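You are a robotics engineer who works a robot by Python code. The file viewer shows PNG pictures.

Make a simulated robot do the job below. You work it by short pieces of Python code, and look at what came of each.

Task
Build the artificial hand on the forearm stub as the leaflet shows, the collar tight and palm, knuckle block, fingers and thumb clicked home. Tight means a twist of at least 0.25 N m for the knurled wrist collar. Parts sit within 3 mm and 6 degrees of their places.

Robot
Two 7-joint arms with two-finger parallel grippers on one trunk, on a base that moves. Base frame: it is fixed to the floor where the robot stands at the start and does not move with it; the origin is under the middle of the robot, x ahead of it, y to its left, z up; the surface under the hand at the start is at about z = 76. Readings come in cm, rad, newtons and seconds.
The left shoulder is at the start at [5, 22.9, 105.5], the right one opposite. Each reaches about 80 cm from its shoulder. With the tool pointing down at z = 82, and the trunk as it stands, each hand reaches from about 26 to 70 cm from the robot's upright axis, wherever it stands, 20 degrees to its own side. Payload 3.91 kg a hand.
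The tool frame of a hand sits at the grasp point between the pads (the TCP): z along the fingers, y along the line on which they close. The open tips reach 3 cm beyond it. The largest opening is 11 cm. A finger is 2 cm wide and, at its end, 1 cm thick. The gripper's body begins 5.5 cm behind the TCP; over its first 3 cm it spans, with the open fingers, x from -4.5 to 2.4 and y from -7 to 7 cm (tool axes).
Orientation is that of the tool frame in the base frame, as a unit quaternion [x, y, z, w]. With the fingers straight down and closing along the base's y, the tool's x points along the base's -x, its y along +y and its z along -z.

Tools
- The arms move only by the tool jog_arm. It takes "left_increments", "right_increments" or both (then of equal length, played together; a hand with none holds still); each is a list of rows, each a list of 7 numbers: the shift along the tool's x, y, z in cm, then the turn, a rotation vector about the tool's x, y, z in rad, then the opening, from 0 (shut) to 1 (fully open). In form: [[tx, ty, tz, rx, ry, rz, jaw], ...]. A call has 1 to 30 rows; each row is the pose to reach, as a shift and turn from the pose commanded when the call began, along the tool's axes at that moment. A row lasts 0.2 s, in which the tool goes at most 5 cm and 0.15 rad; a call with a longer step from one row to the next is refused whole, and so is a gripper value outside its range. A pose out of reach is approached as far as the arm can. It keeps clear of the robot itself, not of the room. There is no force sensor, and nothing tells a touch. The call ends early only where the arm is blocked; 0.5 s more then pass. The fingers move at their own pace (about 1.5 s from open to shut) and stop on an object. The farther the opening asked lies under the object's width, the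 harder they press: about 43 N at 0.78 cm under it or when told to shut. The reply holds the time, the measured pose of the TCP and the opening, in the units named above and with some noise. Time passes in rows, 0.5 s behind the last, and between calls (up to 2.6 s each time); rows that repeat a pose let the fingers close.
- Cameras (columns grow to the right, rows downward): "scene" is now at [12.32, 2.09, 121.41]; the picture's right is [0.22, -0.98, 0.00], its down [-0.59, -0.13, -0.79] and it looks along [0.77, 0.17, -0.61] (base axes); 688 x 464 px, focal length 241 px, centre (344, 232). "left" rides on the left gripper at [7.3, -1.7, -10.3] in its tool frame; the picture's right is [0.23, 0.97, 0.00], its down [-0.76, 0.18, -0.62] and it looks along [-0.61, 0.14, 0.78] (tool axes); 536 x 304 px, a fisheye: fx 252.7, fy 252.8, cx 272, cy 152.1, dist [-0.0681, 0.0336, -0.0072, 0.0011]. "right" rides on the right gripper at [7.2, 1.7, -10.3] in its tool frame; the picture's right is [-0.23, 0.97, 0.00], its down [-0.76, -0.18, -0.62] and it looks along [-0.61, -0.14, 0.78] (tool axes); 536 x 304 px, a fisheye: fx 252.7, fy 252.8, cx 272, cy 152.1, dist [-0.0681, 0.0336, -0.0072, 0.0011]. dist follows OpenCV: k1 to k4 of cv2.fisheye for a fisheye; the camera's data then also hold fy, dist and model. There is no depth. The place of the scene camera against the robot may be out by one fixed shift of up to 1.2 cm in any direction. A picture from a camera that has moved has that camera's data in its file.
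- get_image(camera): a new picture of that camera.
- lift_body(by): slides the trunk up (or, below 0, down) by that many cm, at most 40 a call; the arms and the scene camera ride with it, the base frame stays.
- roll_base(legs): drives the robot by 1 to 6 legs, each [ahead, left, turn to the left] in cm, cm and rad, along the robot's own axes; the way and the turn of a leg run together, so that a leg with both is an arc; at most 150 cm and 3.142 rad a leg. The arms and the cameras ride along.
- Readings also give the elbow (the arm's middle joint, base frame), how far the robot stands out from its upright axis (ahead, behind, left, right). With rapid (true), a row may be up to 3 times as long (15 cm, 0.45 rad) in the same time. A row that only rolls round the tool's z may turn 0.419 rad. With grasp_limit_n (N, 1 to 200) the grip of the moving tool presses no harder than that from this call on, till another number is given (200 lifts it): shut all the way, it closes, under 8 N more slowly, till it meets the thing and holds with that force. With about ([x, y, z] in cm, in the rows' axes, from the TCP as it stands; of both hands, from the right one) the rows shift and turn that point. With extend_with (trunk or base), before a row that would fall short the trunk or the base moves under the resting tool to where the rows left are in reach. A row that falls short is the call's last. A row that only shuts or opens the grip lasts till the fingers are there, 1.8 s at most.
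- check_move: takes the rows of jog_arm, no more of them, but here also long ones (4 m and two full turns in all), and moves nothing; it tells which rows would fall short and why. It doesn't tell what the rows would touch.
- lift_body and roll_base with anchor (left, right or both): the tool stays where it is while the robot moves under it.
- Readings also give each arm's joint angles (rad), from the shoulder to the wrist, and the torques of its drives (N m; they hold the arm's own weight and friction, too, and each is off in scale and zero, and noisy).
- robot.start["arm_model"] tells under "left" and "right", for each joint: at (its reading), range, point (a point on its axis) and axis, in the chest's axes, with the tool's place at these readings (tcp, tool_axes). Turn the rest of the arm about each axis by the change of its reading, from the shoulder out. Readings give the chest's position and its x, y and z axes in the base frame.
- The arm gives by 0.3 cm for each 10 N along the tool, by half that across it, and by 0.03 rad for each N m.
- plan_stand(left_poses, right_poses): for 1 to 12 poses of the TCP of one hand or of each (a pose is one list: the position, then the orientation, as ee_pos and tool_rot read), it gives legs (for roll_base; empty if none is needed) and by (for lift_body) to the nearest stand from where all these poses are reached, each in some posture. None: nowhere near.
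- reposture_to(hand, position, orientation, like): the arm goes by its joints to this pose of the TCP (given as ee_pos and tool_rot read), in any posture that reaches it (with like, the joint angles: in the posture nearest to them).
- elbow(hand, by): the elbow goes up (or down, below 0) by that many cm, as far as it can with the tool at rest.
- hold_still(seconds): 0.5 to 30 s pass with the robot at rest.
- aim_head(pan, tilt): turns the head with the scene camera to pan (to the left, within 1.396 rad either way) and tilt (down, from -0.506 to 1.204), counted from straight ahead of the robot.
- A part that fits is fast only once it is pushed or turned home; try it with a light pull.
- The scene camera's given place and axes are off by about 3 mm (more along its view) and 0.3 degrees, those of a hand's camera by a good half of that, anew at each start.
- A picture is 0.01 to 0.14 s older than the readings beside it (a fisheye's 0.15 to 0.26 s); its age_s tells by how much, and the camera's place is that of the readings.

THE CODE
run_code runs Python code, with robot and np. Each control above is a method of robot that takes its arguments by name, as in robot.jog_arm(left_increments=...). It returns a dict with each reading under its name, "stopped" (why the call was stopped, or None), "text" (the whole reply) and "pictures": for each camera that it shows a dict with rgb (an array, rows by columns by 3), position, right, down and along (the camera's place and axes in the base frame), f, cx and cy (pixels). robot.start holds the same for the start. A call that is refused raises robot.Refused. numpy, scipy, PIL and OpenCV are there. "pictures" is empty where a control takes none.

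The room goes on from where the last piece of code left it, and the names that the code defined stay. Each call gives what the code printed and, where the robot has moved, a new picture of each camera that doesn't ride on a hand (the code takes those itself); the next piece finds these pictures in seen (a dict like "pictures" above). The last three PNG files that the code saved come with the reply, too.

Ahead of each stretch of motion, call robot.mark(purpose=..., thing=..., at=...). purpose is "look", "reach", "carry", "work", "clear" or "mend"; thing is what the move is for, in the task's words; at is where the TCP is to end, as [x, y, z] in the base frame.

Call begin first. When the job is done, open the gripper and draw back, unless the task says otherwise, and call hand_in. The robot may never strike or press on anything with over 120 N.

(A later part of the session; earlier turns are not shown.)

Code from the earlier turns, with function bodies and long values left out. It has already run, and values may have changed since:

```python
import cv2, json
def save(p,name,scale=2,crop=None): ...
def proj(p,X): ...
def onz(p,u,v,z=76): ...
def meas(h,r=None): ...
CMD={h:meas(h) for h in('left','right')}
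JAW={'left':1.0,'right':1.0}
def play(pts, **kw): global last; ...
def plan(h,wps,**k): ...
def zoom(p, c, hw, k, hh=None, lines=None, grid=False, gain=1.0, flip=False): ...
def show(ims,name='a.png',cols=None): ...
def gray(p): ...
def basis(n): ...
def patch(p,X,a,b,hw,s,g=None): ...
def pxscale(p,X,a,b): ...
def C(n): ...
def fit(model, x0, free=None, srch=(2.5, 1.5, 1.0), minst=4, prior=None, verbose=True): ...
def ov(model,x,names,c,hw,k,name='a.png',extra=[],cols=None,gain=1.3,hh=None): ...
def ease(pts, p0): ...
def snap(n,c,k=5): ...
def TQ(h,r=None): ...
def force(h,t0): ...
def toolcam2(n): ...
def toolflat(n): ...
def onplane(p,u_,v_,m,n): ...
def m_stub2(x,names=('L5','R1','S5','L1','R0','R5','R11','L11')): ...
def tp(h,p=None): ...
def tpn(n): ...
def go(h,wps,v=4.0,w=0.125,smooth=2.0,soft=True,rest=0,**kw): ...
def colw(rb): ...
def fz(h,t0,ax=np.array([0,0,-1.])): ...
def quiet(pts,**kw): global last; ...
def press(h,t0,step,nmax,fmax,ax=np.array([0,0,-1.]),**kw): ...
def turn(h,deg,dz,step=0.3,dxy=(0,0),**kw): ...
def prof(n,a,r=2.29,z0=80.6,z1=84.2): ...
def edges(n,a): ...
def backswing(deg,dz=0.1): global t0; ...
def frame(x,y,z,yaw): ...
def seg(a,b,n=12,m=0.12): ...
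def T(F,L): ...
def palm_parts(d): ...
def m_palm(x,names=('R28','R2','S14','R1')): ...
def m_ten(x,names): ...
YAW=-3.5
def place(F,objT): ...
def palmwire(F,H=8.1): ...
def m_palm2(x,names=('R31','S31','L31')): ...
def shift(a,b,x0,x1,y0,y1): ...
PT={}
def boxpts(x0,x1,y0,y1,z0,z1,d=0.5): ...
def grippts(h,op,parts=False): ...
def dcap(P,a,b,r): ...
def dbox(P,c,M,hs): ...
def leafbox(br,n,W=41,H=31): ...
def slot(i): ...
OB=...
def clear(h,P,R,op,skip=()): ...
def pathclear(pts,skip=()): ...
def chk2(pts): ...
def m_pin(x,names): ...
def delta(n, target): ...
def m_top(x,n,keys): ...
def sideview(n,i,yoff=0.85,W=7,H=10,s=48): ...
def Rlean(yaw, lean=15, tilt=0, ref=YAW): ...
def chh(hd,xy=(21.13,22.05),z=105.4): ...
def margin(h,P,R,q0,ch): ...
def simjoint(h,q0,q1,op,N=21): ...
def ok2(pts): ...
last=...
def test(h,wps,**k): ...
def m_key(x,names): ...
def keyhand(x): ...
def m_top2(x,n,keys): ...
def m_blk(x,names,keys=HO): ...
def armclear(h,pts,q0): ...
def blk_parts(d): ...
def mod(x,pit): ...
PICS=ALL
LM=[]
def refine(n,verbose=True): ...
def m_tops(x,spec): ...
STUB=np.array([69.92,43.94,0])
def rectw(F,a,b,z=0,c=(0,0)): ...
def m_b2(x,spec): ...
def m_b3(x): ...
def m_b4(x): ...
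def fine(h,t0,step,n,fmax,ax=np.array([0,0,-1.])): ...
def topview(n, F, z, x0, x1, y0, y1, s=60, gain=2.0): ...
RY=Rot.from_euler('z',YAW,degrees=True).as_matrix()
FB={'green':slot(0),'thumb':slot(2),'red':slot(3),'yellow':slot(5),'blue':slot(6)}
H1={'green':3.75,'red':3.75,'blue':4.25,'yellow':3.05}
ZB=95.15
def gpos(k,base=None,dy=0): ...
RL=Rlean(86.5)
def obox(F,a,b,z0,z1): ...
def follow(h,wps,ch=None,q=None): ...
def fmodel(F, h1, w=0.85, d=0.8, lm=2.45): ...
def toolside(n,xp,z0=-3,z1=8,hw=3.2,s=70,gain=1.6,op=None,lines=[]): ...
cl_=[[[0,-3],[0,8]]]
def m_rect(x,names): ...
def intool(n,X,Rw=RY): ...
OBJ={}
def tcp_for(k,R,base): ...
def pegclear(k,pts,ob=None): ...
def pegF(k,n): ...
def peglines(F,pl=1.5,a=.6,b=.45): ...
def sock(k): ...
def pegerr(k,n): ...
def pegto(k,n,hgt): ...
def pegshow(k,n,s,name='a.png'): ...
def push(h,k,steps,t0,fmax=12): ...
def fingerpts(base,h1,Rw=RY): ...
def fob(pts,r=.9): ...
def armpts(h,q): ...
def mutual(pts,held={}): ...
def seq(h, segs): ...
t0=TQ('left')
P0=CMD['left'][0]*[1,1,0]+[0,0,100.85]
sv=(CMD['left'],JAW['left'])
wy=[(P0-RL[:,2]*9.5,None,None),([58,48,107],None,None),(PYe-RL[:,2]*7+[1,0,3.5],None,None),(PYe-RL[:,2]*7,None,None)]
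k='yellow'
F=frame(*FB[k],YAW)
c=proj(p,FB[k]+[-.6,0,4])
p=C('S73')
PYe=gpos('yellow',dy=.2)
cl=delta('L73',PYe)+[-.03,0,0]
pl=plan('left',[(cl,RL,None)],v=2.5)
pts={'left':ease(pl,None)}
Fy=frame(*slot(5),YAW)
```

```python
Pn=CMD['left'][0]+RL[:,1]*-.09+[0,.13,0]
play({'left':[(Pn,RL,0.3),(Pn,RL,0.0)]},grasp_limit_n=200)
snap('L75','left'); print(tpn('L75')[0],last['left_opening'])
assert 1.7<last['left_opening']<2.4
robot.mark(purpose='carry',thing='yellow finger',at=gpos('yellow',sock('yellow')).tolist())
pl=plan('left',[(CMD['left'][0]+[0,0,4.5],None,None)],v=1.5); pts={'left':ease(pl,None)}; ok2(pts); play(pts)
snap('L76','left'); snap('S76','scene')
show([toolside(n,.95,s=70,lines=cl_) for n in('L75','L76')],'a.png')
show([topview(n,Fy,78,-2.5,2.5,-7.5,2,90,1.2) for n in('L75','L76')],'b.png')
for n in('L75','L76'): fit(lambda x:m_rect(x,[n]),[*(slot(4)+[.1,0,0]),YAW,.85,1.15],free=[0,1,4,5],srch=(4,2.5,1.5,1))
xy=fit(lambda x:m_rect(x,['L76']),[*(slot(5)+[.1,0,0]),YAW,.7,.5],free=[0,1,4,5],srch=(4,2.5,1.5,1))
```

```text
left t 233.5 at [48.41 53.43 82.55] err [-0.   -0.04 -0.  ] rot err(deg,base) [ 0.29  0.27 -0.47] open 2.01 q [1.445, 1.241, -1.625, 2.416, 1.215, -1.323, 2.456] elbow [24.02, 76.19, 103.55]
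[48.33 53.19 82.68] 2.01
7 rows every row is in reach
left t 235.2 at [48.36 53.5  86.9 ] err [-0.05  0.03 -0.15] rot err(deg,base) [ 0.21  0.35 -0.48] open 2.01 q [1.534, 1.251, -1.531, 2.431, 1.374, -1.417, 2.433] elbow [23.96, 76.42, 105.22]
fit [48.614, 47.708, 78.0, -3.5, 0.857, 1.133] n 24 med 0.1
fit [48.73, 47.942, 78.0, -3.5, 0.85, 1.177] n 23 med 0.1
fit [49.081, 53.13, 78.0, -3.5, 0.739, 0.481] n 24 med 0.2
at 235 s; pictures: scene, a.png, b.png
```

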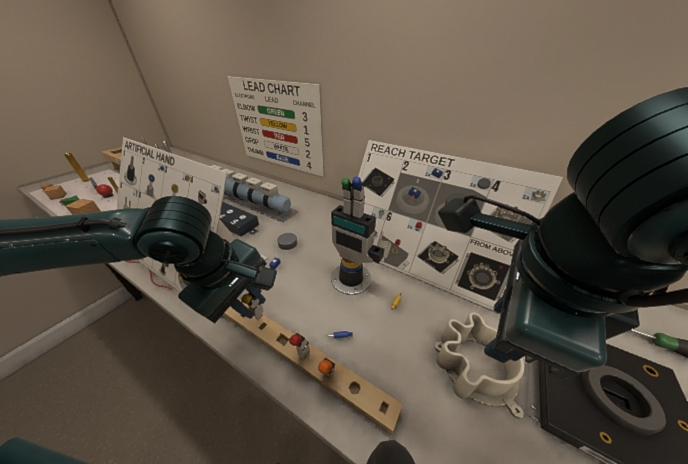

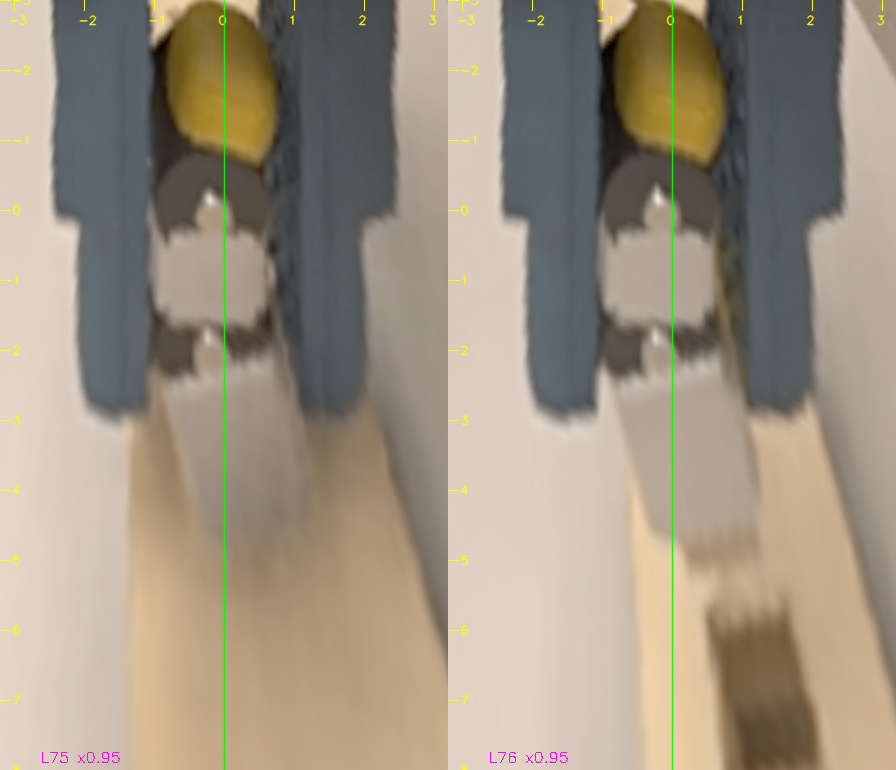

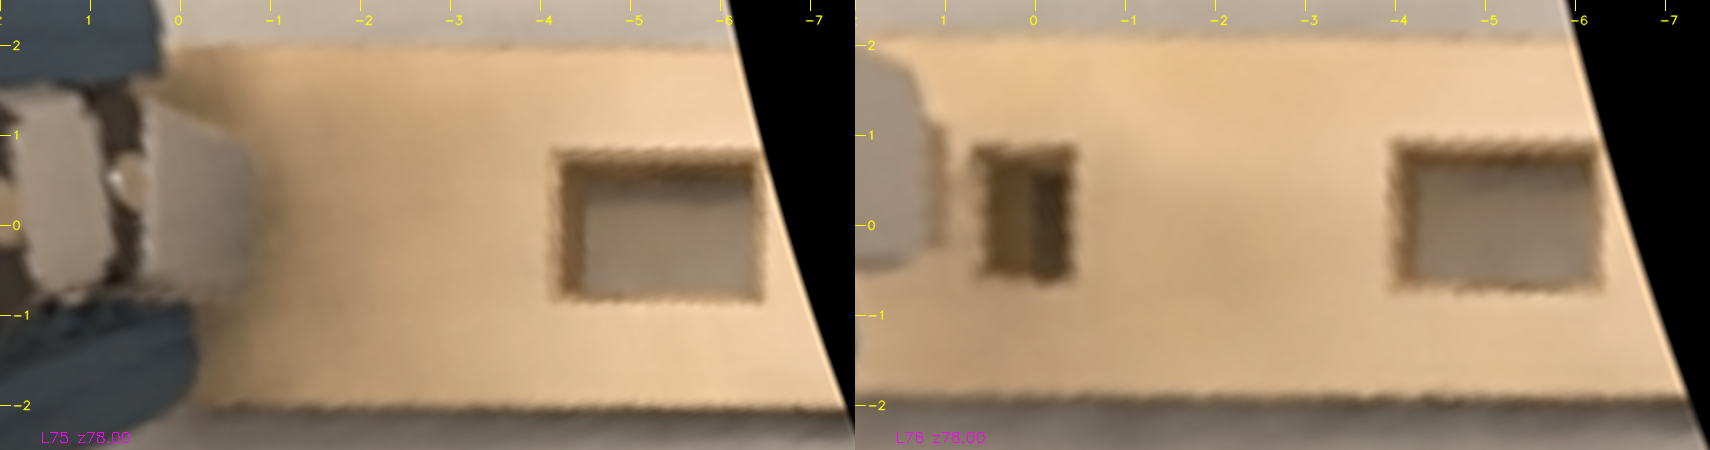

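```python
OBJ['yellow']=intool('L75',slot(5)+RY@[.04,-.13,0]); print(OBJ['yellow'][0],OBJ['yellow'][1][:,2])
OB.pop('yellow')
Py=tcp_for('yellow',RL,sock('yellow')+RY@[0,.35,2.7])+[0,.2,0]
pl=plan('left',[([50.5,54,95],None,None),([59,51,105.5],None,None),(Py+[-3.5,1.5,2.2],None,None),(Py+[0,.9,.8],None,None),(Py,None,None)],v=3.2)
pts={'left':ease(pl,None)+[pl[-1]]}
pathclear(pts); mutual(pts); pegclear('yellow',pts['left']); print([float(clear('left',P,R,2.1)[0]) for P,R,j in pts['left']])
p=C('L76'); F=pegF('yellow','L76'); show([zoom(p,proj(p,F[0]),36,10,gain=1.3,lines=L) for L in([],peglines(F))],'a.png')
```

```text
[0.22 0.54 4.7 ] [-0.   -0.25 -0.97]
left min (np.float64(1.09), 'green', 14) 
right min (np.float64(18.28), 'rack', 0) 
hand to hand 13.1 8
mutual [16.5, 16.1, 15.8, 15.6, 15.2, 14.6, 14.1, 13.6, 13.1, 13.2, 13.9, 14.6, 14.6, 14.5, 14.5, 14.5]
to head 18.8
{'left': array([ 1.81,  0.54, -1.42,  1.5 ,  1.6 , -1.65,  2.22]), 'right': array([ 2.15,  0.69, -1.63,  2.36, -1.27,  1.58,  0.4 ])}
[(3.0, 'rack'), (4.9, 'rack'), (7.6, 'rack'), (10.1, 'red'), (11.2, 'red'), (12.8, 'red'), (11.3, 'block'), (9.7, 'block'), (7.4, 'green'), (4.8, 'green'), (2.7, 'green'), (1.9, 'green'), (1.1, 'block'), (1.0, 'block'), (0.9, 'block'), (0.9, 'block')]
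[5.97, 7.84, 9.74, 10.82, 11.09, 10.15, 9.52, 8.61, 6.27, 3.83, 2.38, 1.94, 1.3, 1.11, 1.1, 1.1]
at 235 s; pictures: a.png
```

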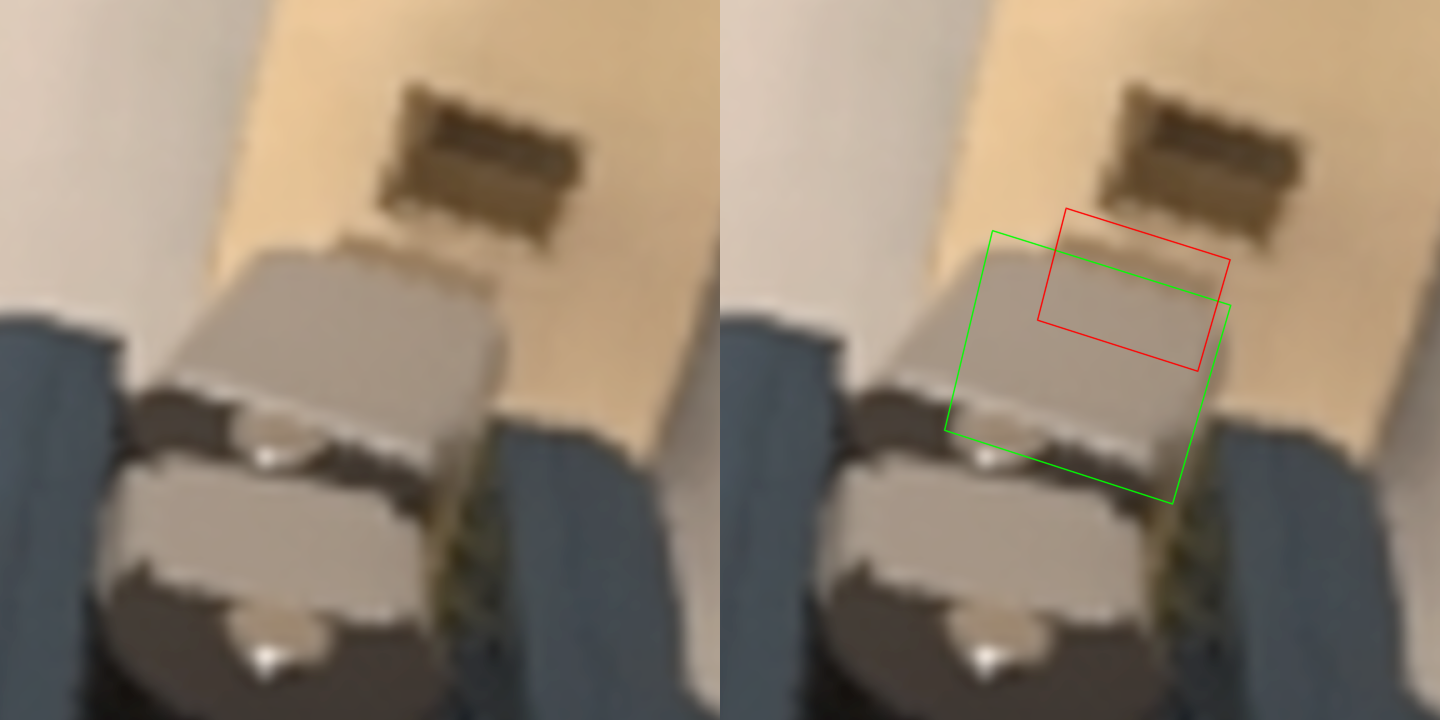

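```python
OBJ['yellow'][0][0]=.18
ok2(pts); play(pts)
snap('L77','left'); refine('L77'); snap('S77','scene'); pegerr('yellow','L77'); pegshow('yellow','L77','S77'); save(C('L77'),'b.png',2)
```

```text
16 rows every row is in reach
left t 238.5 at [ 69.62  48.17 102.38] err [ 0.11  0.13 -0.15] rot err(deg,base) [ 0.29  0.27 -0.47] open 2.01 q [1.836, 0.539, -1.459, 1.491, 1.627, -1.63, 2.206] elbow [42.21, 66.23, 112.41]
L77 3 feat [ 0.22  0.1  -0.01] [-0.02  0.03  0.02] med 0.15
L77 peg base - socket [-0.09  0.57  2.81]
at 239 s; pictures: scene, a.png, b.png
```

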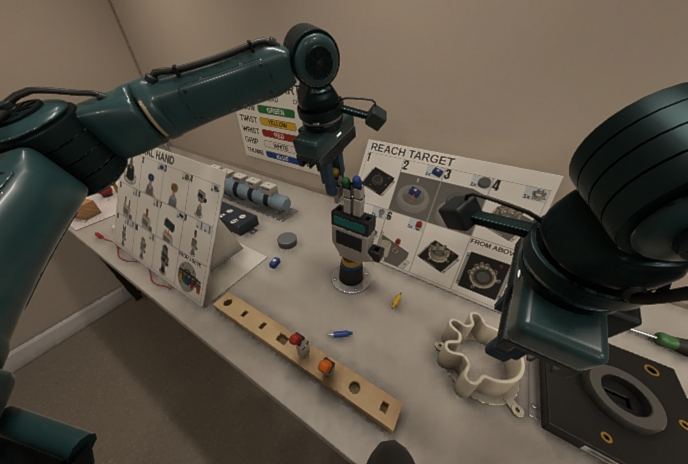

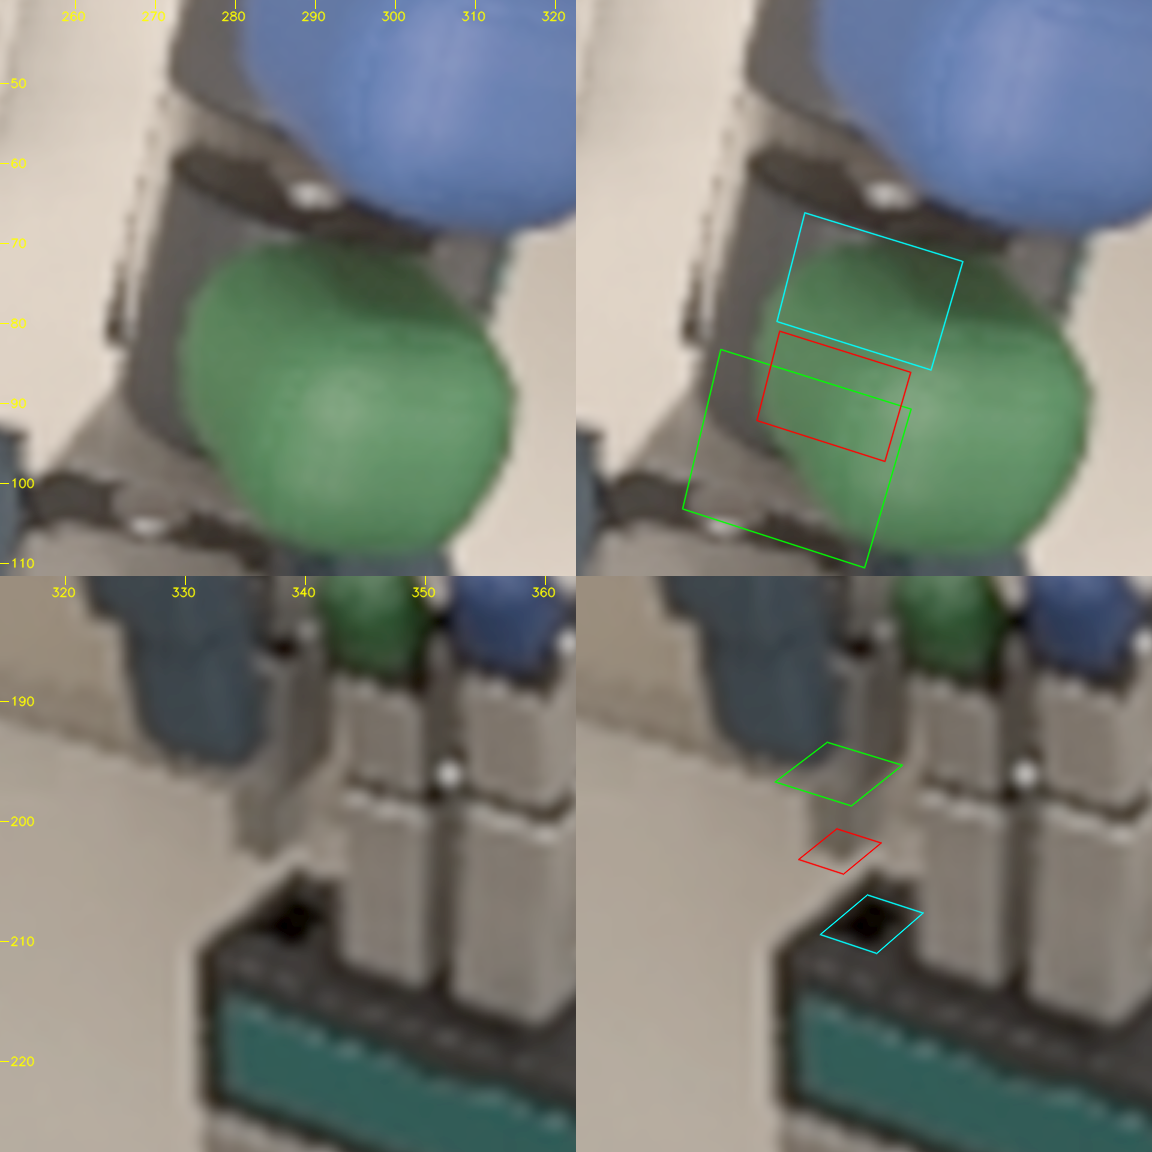

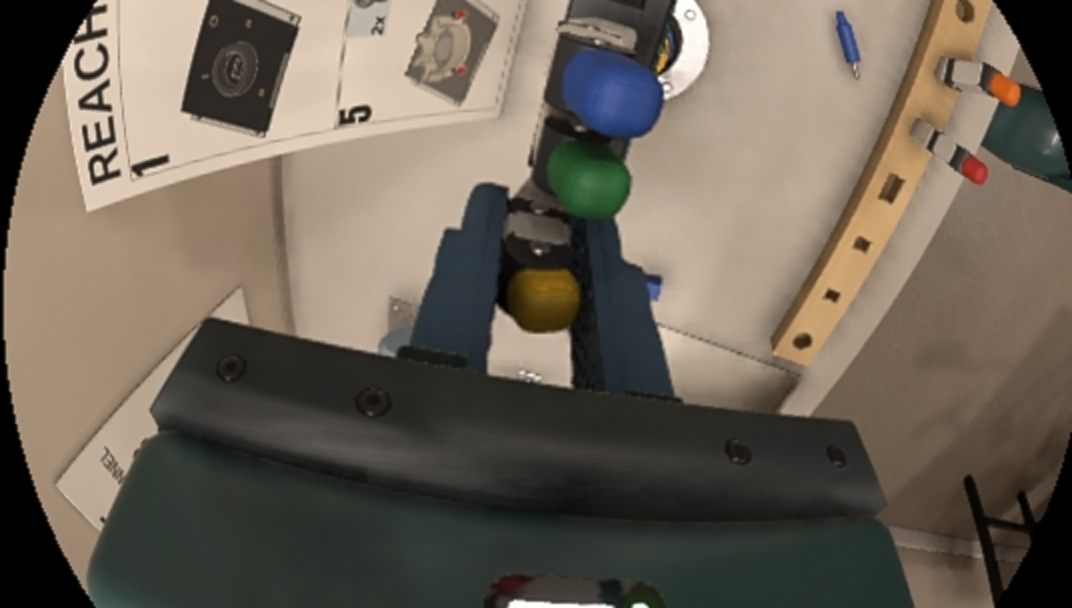

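```python
print(len(LM),LM[0][2].shape,LM[0][1],LM[0][3])
XL=np.array([l[0] for l in LM]); nv=LM[0][1]; print(np.round((XL-XL[0])@nv,2)); print(XL.min(0),XL.max(0))
def addLM(n,mask,X0,nv,N=25,md=9):
    p=C(n); g=gray(p); cs=cv2.goodFeaturesToTrack(g.astype(np.float32),N,0.02,md,mask=mask,blockSize=7); out=[]
    for u,v in cs[:,0]:
        d=onz(p,u,v,p['position'][2]-10)-p['position']; X=p['position']+d*((X0-p['position'])@nv)/(d@nv)
        a,b,_=basis(nv); out.append((X,nv,patch(p,X,a,b,1.3,20,g),pxscale(p,X,a,b).mean()))
    return out
m=np.zeros((304,536),np.uint8); cv2.fillPoly(m,[np.array([[55,14],[245,14],[238,80],[150,102],[75,130]])],255)
new=addLM('L71',m,XL.mean(0),nv,N=30)
print(new[0][2].shape)
new2=[]
p=C('L71'); g=gray(p); up=np.array([0,0,1.]); a,b,_=basis(up)
for i in(0,1,4,6,7):
    X=slot(i); uv=proj(p,X); new2.append((X,up,patch(p,X,a,b,1.3,20,g),pxscale(p,X,a,b).mean()))
LM0=list(LM); LM[:]=LM0+new
refine('L70'); pegerr('blue','L70'); refine('L77'); pegerr('yellow','L77')
LM[:]=LM0+new+new2
refine('L70'); pegerr('blue','L70'); refine('L77'); pegerr('yellow','L77')
show([zoom(C('L71'),(268,152),268,2,hh=152,lines=[[l[0]] for l in new+new2])],'a.png')
```

```text
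43 (52, 52) [-0.87  0.05  0.49] 7.6799403623853975
[ 0.   -0.02  0.05  0.04  0.41  0.3  -0.06  0.    0.    0.55  0.65  0.28 -0.05  0.5   0.18  0.42 -0.07  0.4   0.45  0.58  0.35  0.34  0.17  0.28
  0.56  0.37  0.    0.3   0.31  0.12 -0.07 -0.    0.11  0.02  0.01  0.3   0.14 -0.08  0.31  0.58  0.31  0.18  0.37]
[77.42 12.52 77.52] [90.93 45.05 99.63]
(52, 52)
L70 40 feat [-0.01 -0.14  0.05] [0.03 0.05 0.02] med 0.04
L70 peg base - socket [-0.04 -0.55  2.55]
L77 20 feat [0.18 0.01 0.04] [-0.06  0.07  0.08] med 0.07
L77 peg base - socket [-0.04  0.55  2.73]
L70 44 feat [-0.04 -0.12  0.04] [0.03 0.09 0.07] med 0.04
L70 peg base - socket [-0.03 -0.55  2.57]
L77 23 feat [0.14 0.   0.01] [-0.09  0.15  0.09] med 0.07
L77 peg base - socket [-0.03  0.54  2.76]
at 239 s; pictures: a.png
```

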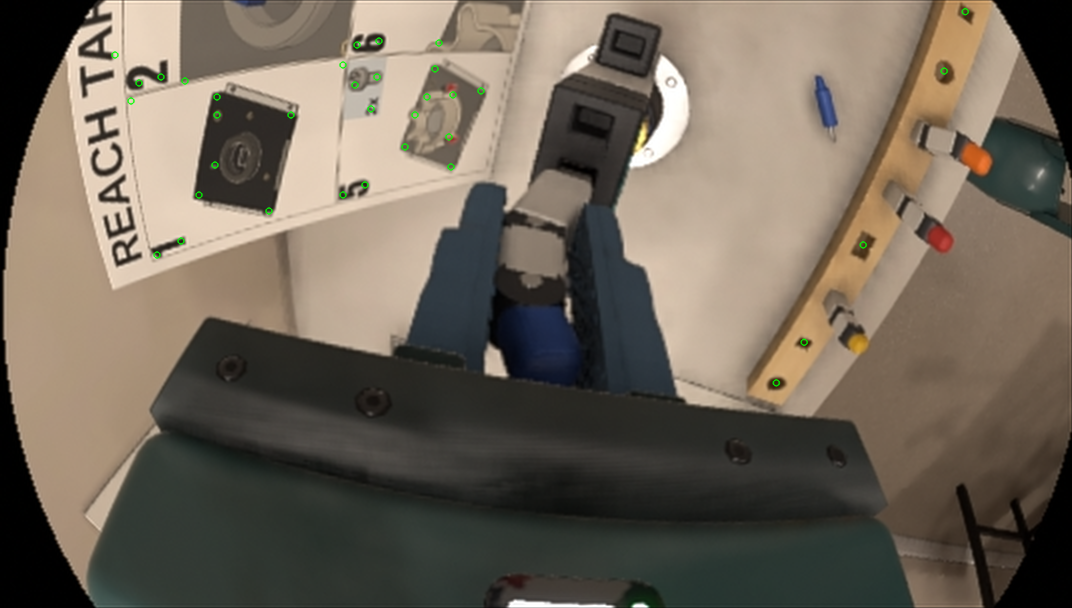

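```python
Xm=XL.mean(0); nn=np.linalg.svd(XL-Xm)[2][2]; nn*=np.sign(nn@nv); print(nn,np.round((XL-Xm)@nn,2))
new=addLM('L71',m,Xm,nn,N=30)
LM[:]=LM0+new+new2
for n in('L70','L72'): refine(n); pegerr('blue',n)
refine('L77'); pegerr('yellow','L77')
print(tpn('L77')[0],meas('left')[0])
pegshow('yellow','L77','S77')
p=C('L77'); FBk=frame(*STUB[:2],ZB,YAW)
show([zoom(p,(290,60),60,8,gain=1.6,lines=[T(FBk,np.array([[1.6,4.3,0],[1.6,-4.3,0],[-1.6,-4.3,0],[-1.6,4.3,0]]))]),zoom(C('L71'),(290,60),60,8,gain=1.6,lines=[T(FBk,np.array([[1.6,4.3,0],[1.6,-4.3,0],[-1.6,-4.3,0],[-1.6,4.3,0]]))])],'b.png')
```

```text
[-0.86  0.06  0.5 ] [-0.02 -0.02 -0.01  0.01  0.01 -0.01 -0.03  0.01  0.02  0.01  0.01 -0.01 -0.01 -0.03  0.01 -0.01  0.03  0.    0.03 -0.    0.02 -0.01  0.01  0.01
  0.02  0.01  0.01 -0.01 -0.01 -0.   -0.01 -0.04 -0.01  0.02  0.01 -0.02 -0.02  0.04 -0.    0.    0.   -0.01 -0.  ]
L70 44 feat [-0.02 -0.12  0.03] [0.04 0.07 0.07] med 0.05
L70 peg base - socket [-0.04 -0.55  2.58]
L72 44 feat [0.03 0.02 0.06] [0.03 0.19 0.04] med 0.04
L72 peg base - socket [-0.03  0.07  0.04]
L77 23 feat [0.19 0.08 0.03] [-0.01  0.13  0.  ] med 0.05
L77 peg base - socket [-0.08  0.59  2.77]
[ 69.47  48.02 102.6 ] [ 69.62  48.17 102.38]
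at 239 s; pictures: a.png, b.png
```

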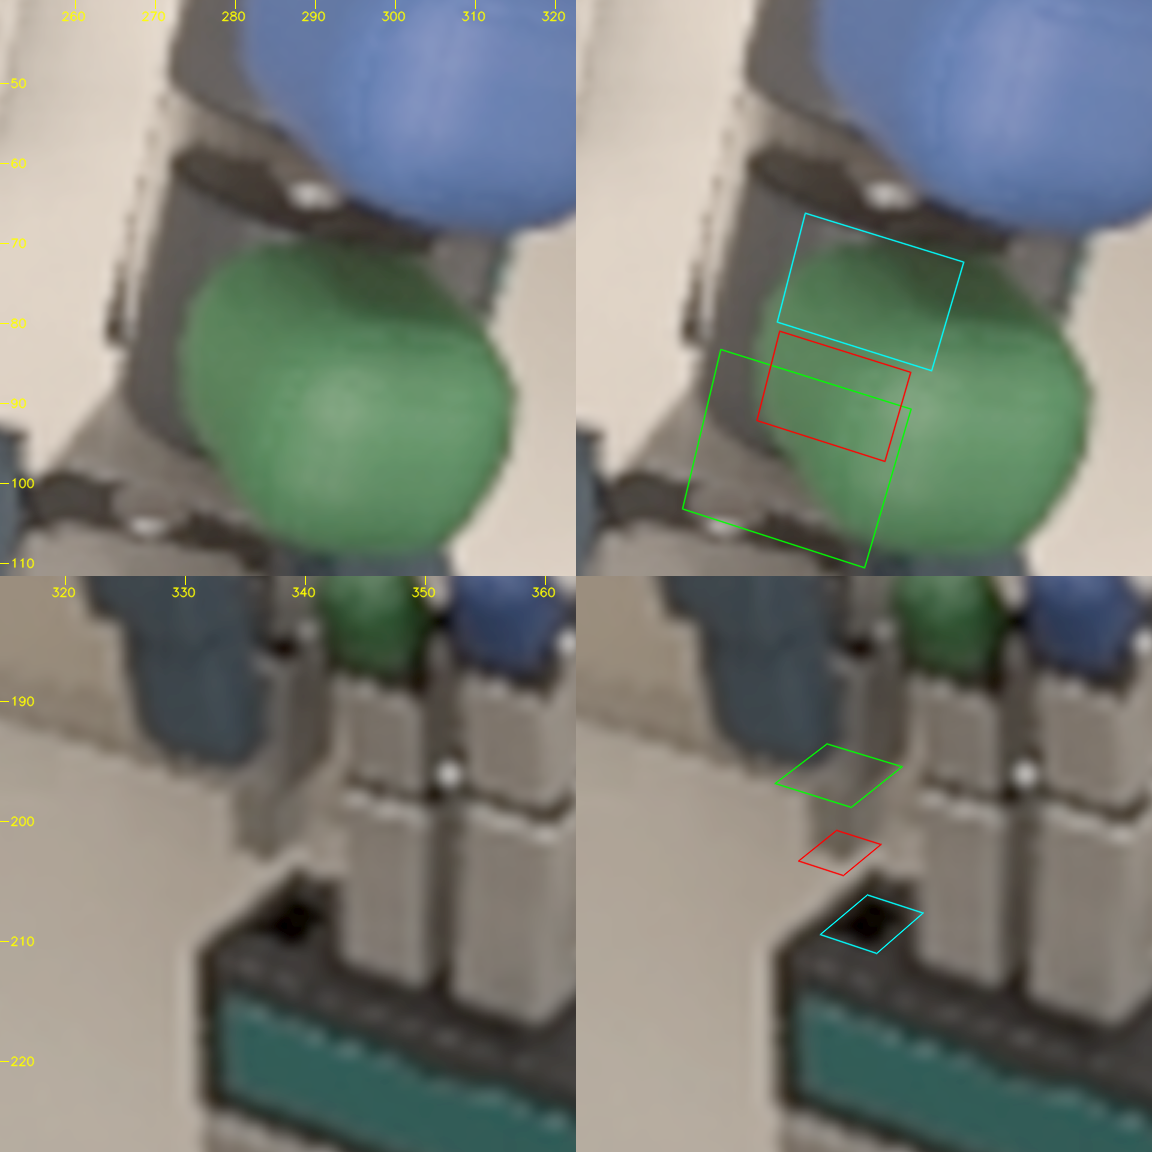

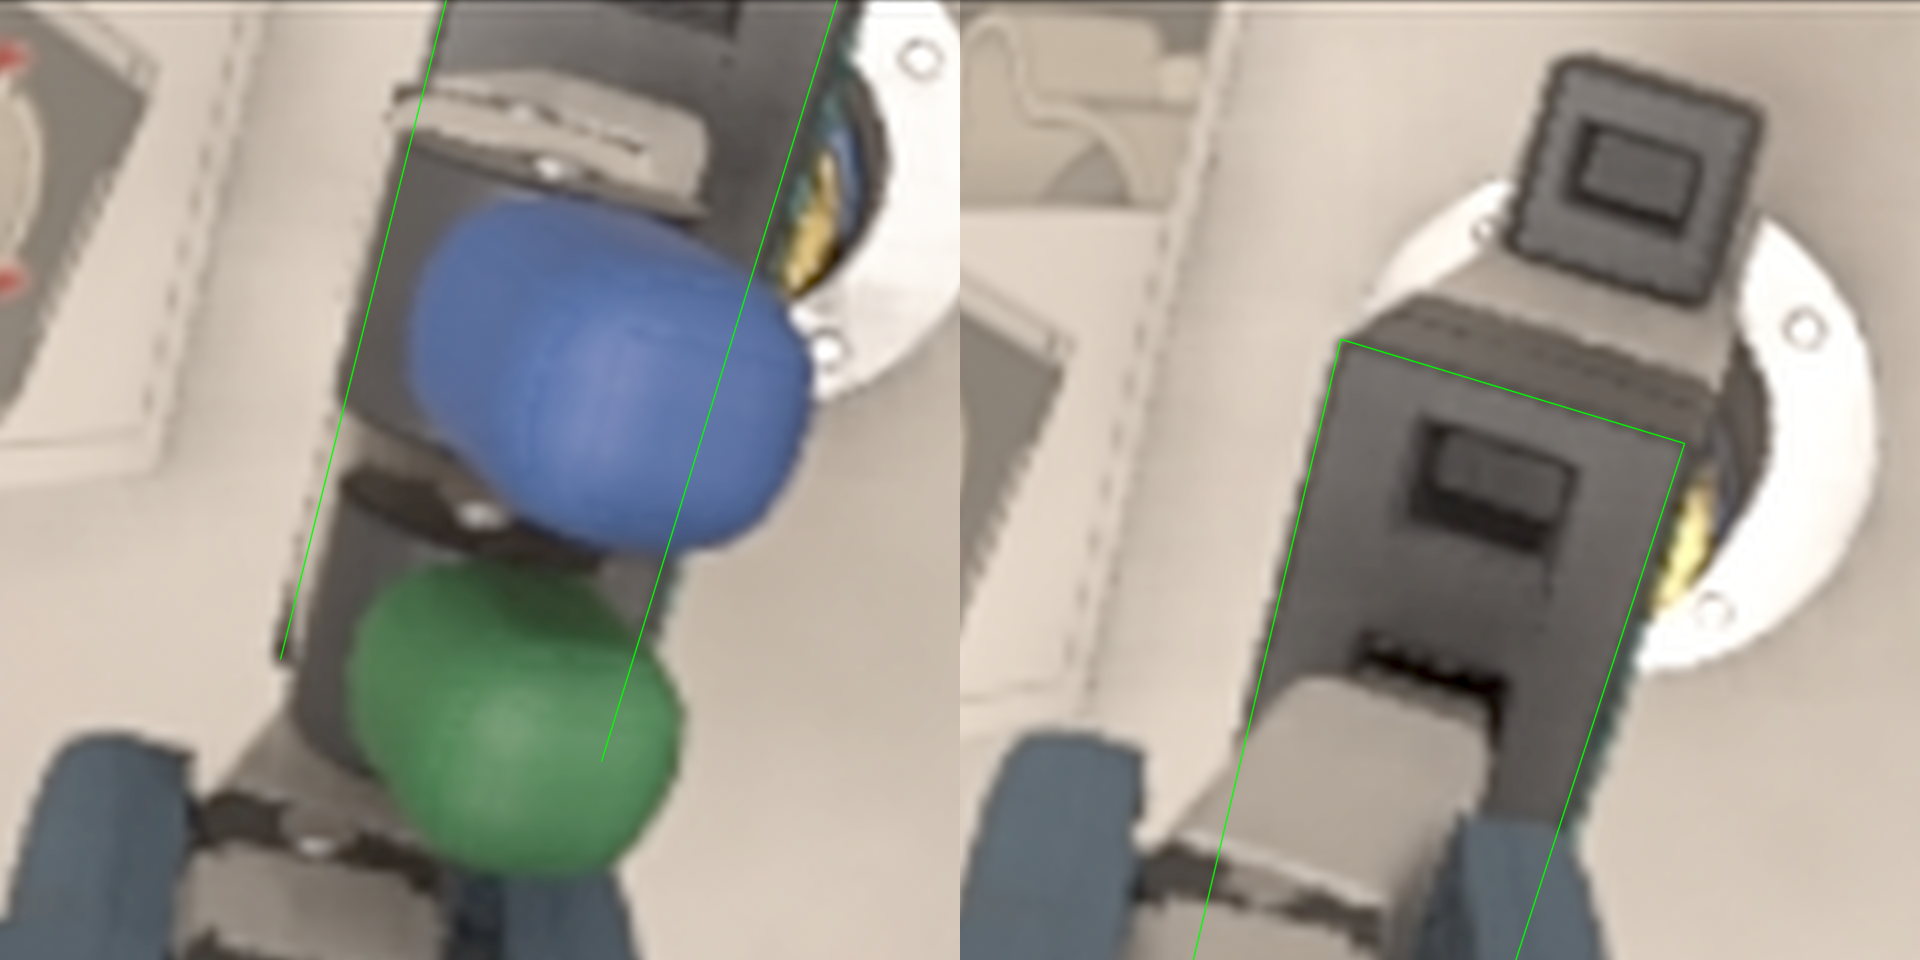

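```python
go('left',[(pegto('yellow','L77',1.85),None,None)],v=1,rest=1)
snap('L78','left'); refine('L78'); snap('S78','scene'); pegerr('yellow','L78'); t0=TQ('left'); pegshow('yellow','L78','S78')
```

```text
left t 239.8 at [ 69.69  47.45 101.59] err [ 0.14  0.   -0.02] rot err(deg,base) [ 0.29  0.27 -0.47] open 2.01 q [1.82, 0.531, -1.463, 1.506, 1.613, -1.614, 2.227] elbow [42.5, 66.14, 112.22]
L78 23 feat [-0.01  0.16  0.1 ] [-0.03  0.1   0.05] med 0.05
L78 peg base - socket [ 0.04 -0.07  1.76]
at 240 s; pictures: scene, a.png
```

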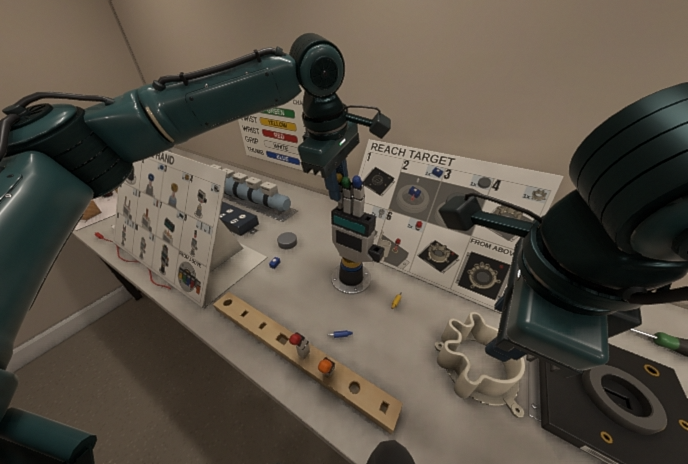

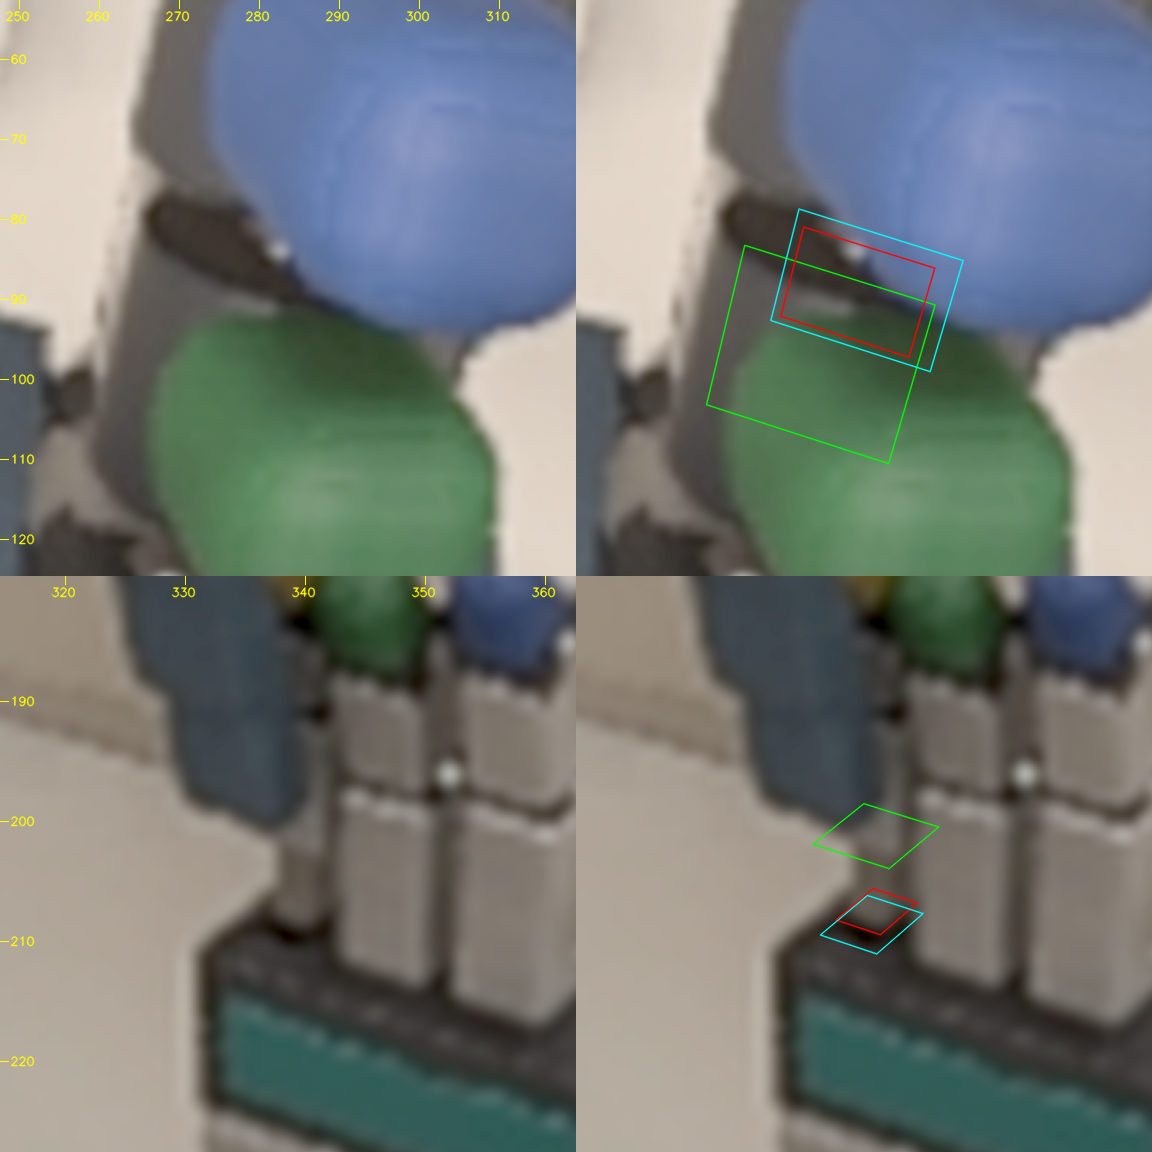

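```python
robot.mark(purpose='work',thing='yellow finger',at=(CMD['left'][0]-[0,0,1.8]).tolist())
P,R=CMD['left']; d=np.array([0,.1,0]); quiet({'left':[(P+d+[0,0,-.15],R,0.0),(P+d+[0,0,-.5],R,0.0),(P+d+[0,0,-.9],R,0.0)]})
f,F=fz('left',t0); snap('tmp','left',2); refine('tmp',False); e=pegerr('yellow','tmp'); print(f,F,meas('left')[0],CMD['left'][0])
if e[2]<1.25 and f<9:
    push('left','yellow',[1.5,.6,.3],t0,fmax=22)
snap('L79','left'); refine('L79'); snap('S79','scene'); pegshow('yellow','L79','S79')
```

```text
tmp peg base - socket [-0.    0.02  1.18]
2.3990222656012583 [-0.93 -1.58 -2.4  -0.08 -0.13  0.02] [ 69.59  47.7  100.63] [ 69.55  47.55 100.71]
cmd 99.21 meas [69.55 47.53 99.65] peg [ 0.02  0.11 -0.05] F 12.3 [-1.81 -3.87] open 2.01
cmd 98.61 meas [69.52 47.53 99.65] peg [ 0.01  0.12 -0.04] F 22.9 [-2.32 -4.88] open 2.01
L79 23 feat [0.1  0.03 0.01] [-0.03  0.14  0.13] med 0.06
at 243 s; pictures: scene, a.png
```

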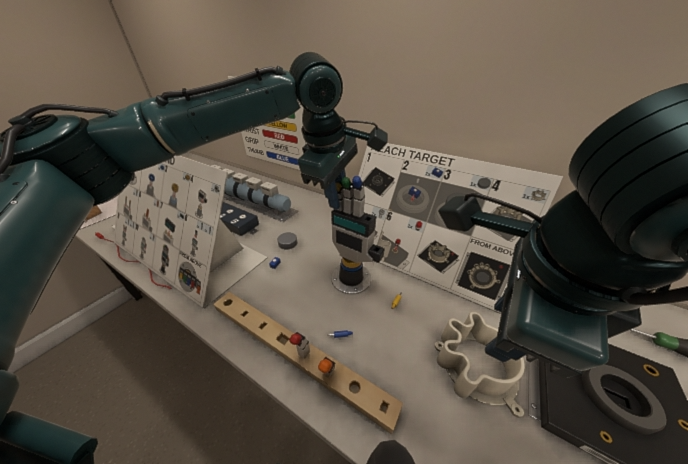

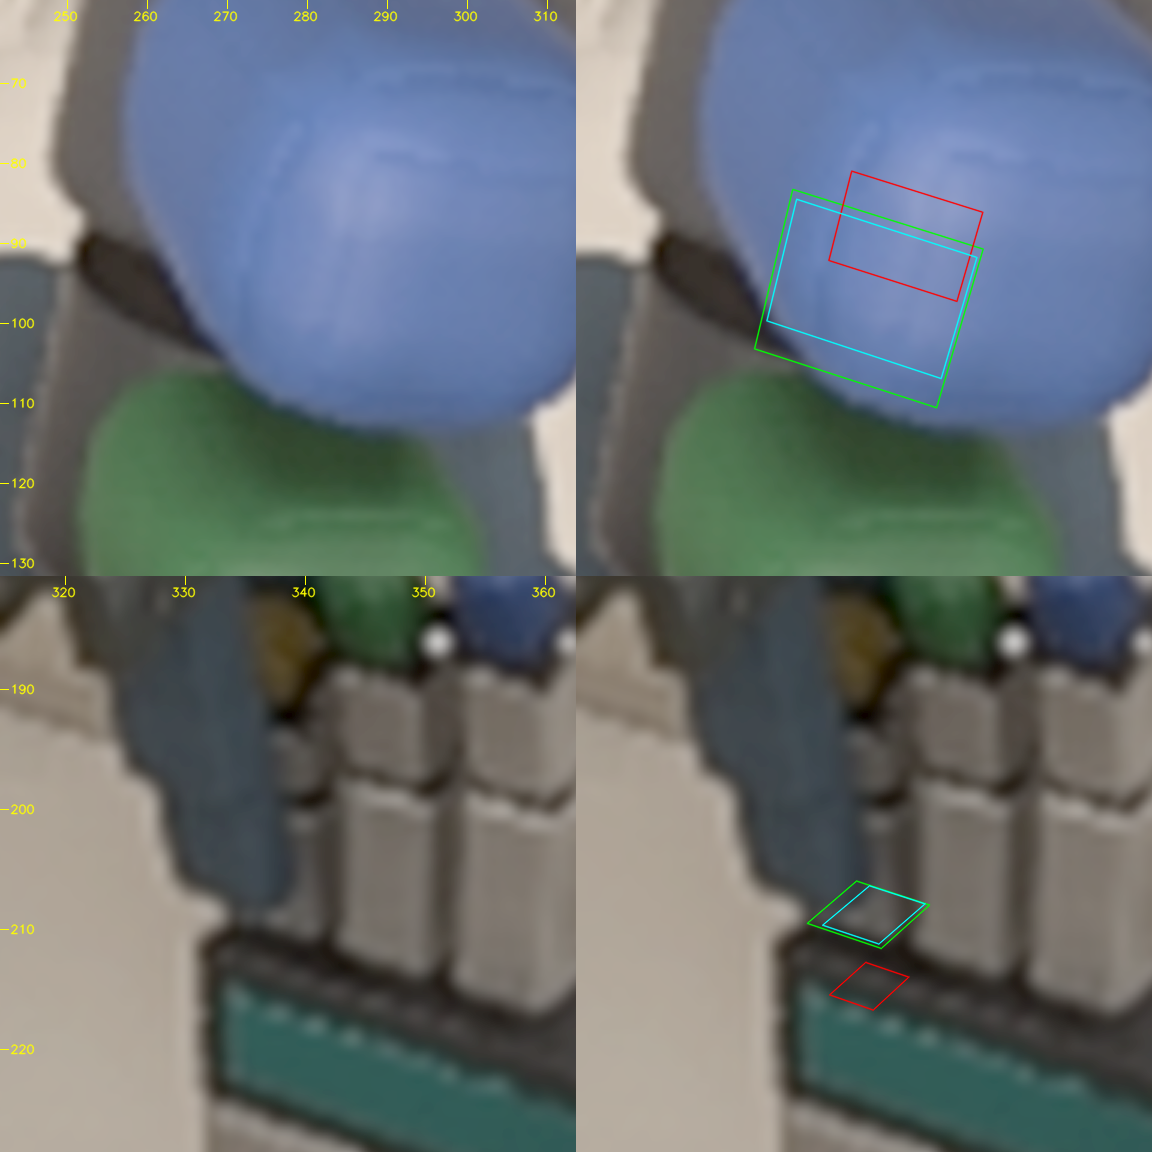

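```python
push('left','yellow',[-(100.08-CMD['left'][0][2])],t0,fmax=99)
OB['yellow']=fob(fingerpts(sock('yellow'),3.0))
names=[]
for n in PICS:
    if n=='tmp': continue
    p=C(n); X=slot(2)+[-.7,-.3,3.5]; d=X-p['position']
    if d@p['along']>0:
        uv=proj(p,X); H,W=p['rgb'].shape[:2]
        if 15<uv[0]<W-15 and 15<uv[1]<H-15: names.append((round(float(np.linalg.norm(d)),1),n,np.round(d).tolist(),np.round(uv).tolist()))
print(sorted(names)[:30])
```

```text
cmd 100.08 meas [69.6  47.52 99.67] peg [ 0.07  0.11 -0.04] F -5.6 [-1.83 -2.83] open 2.01
[(12.0, 'R37', [-1.0, -3.0, -12.0], [248.0, 41.0]), (15.8, 'R38', [-1.0, -2.0, -16.0], [254.0, 25.0]), (15.9, 'R36', [-1.0, -2.0, -16.0], [256.0, 24.0]), (28.3, 'R21', [-20.0, -14.0, -14.0], [30.0, 116.0]), (29.0, 'R5', [-23.0, 3.0, -18.0], [495.0, 17.0]), (29.4, 'R24', [-22.0, -14.0, -14.0], [48.0, 148.0]), (30.4, 'L31', [-0.0, -27.0, -13.0], [87.0, 38.0]), (30.4, 'L32', [-0.0, -27.0, -13.0], [88.0, 38.0]), (30.4, 'L33', [-0.0, -27.0, -13.0], [87.0, 38.0]), (30.6, 'L34', [-0.0, -27.0, -13.0], [86.0, 38.0]), (30.6, 'L35', [-0.0, -27.0, -13.0], [86.0, 38.0]), (33.0, 'R25', [-29.0, -4.0, -14.0], [389.0, 244.0]), (33.2, 'R27', [-28.0, -12.0, -14.0], [176.0, 254.0]), (33.6, 'L49', [-24.0, 1.0, -24.0], [464.0, 55.0]), (34.0, 'L55', [-24.0, 1.0, -25.0], [462.0, 55.0]), (34.0, 'L57', [-24.0, 1.0, -25.0], [463.0, 56.0]), (34.0, 'L59', [-24.0, 1.0, -25.0], [463.0, 55.0]), (34.0, 'L60', [-24.0, 1.0, -25.0], [463.0, 55.0]), (34.1, 'L54', [-24.0, 1.0, -25.0], [461.0, 55.0]), (34.1, 'L56', [-24.0, 1.0, -25.0], [462.0, 55.0]), (34.6, 'L58', [-24.0, 1.0, -25.0], [459.0, 53.0]), (35.1, 'L53', [-24.0, 1.0, -26.0], [455.0, 50.0]), (35.1, 'L79', [-20.0, -3.0, -28.0], [499.0, 48.0]), (35.4, 'R40', [-23.0, -11.0, -24.0], [109.0, 125.0]), (35.6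, 'L72', [-20.0, 1.0, -29.0], [482.0, 78.0]), (36.3, 'L48', [-24.0, 1.0, -27.0], [448.0, 46.0]), (36.7, 'L78', [-21.0, -3.0, -30.0], [489.0, 45.0]), (37.2, 'R41', [-23.0, -11.0, -26.0], [118.0, 116.0]), (37.4, 'L71', [-20.0, 1.0, -31.0], [474.0, 72.0]), (37.6, 'L61', [-24.0, 1.0, -29.0], [442.0, 44.0])]
at 244 s; pictures: scene
```

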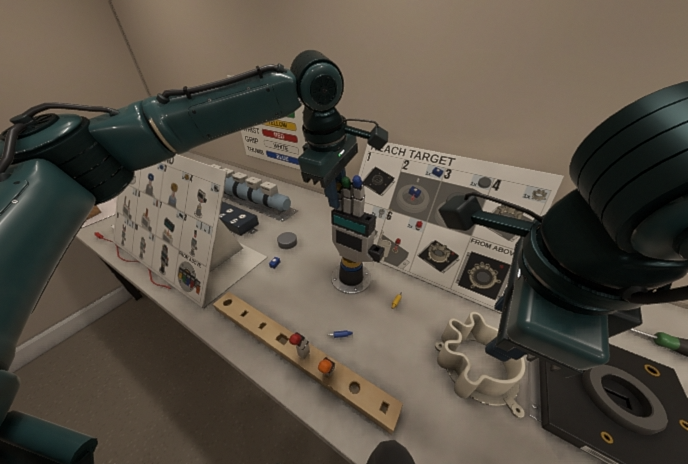

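```python
ov(None,None,['R37','R38','R21','R24','L32','R25','R27','L60'],slot(2)+[-.7,-.3,3.3],5.0,480,cols=4,extra=[[slot(2)],[PT['thumb']]])
```

```text
at 244 s; pictures: a.png
```

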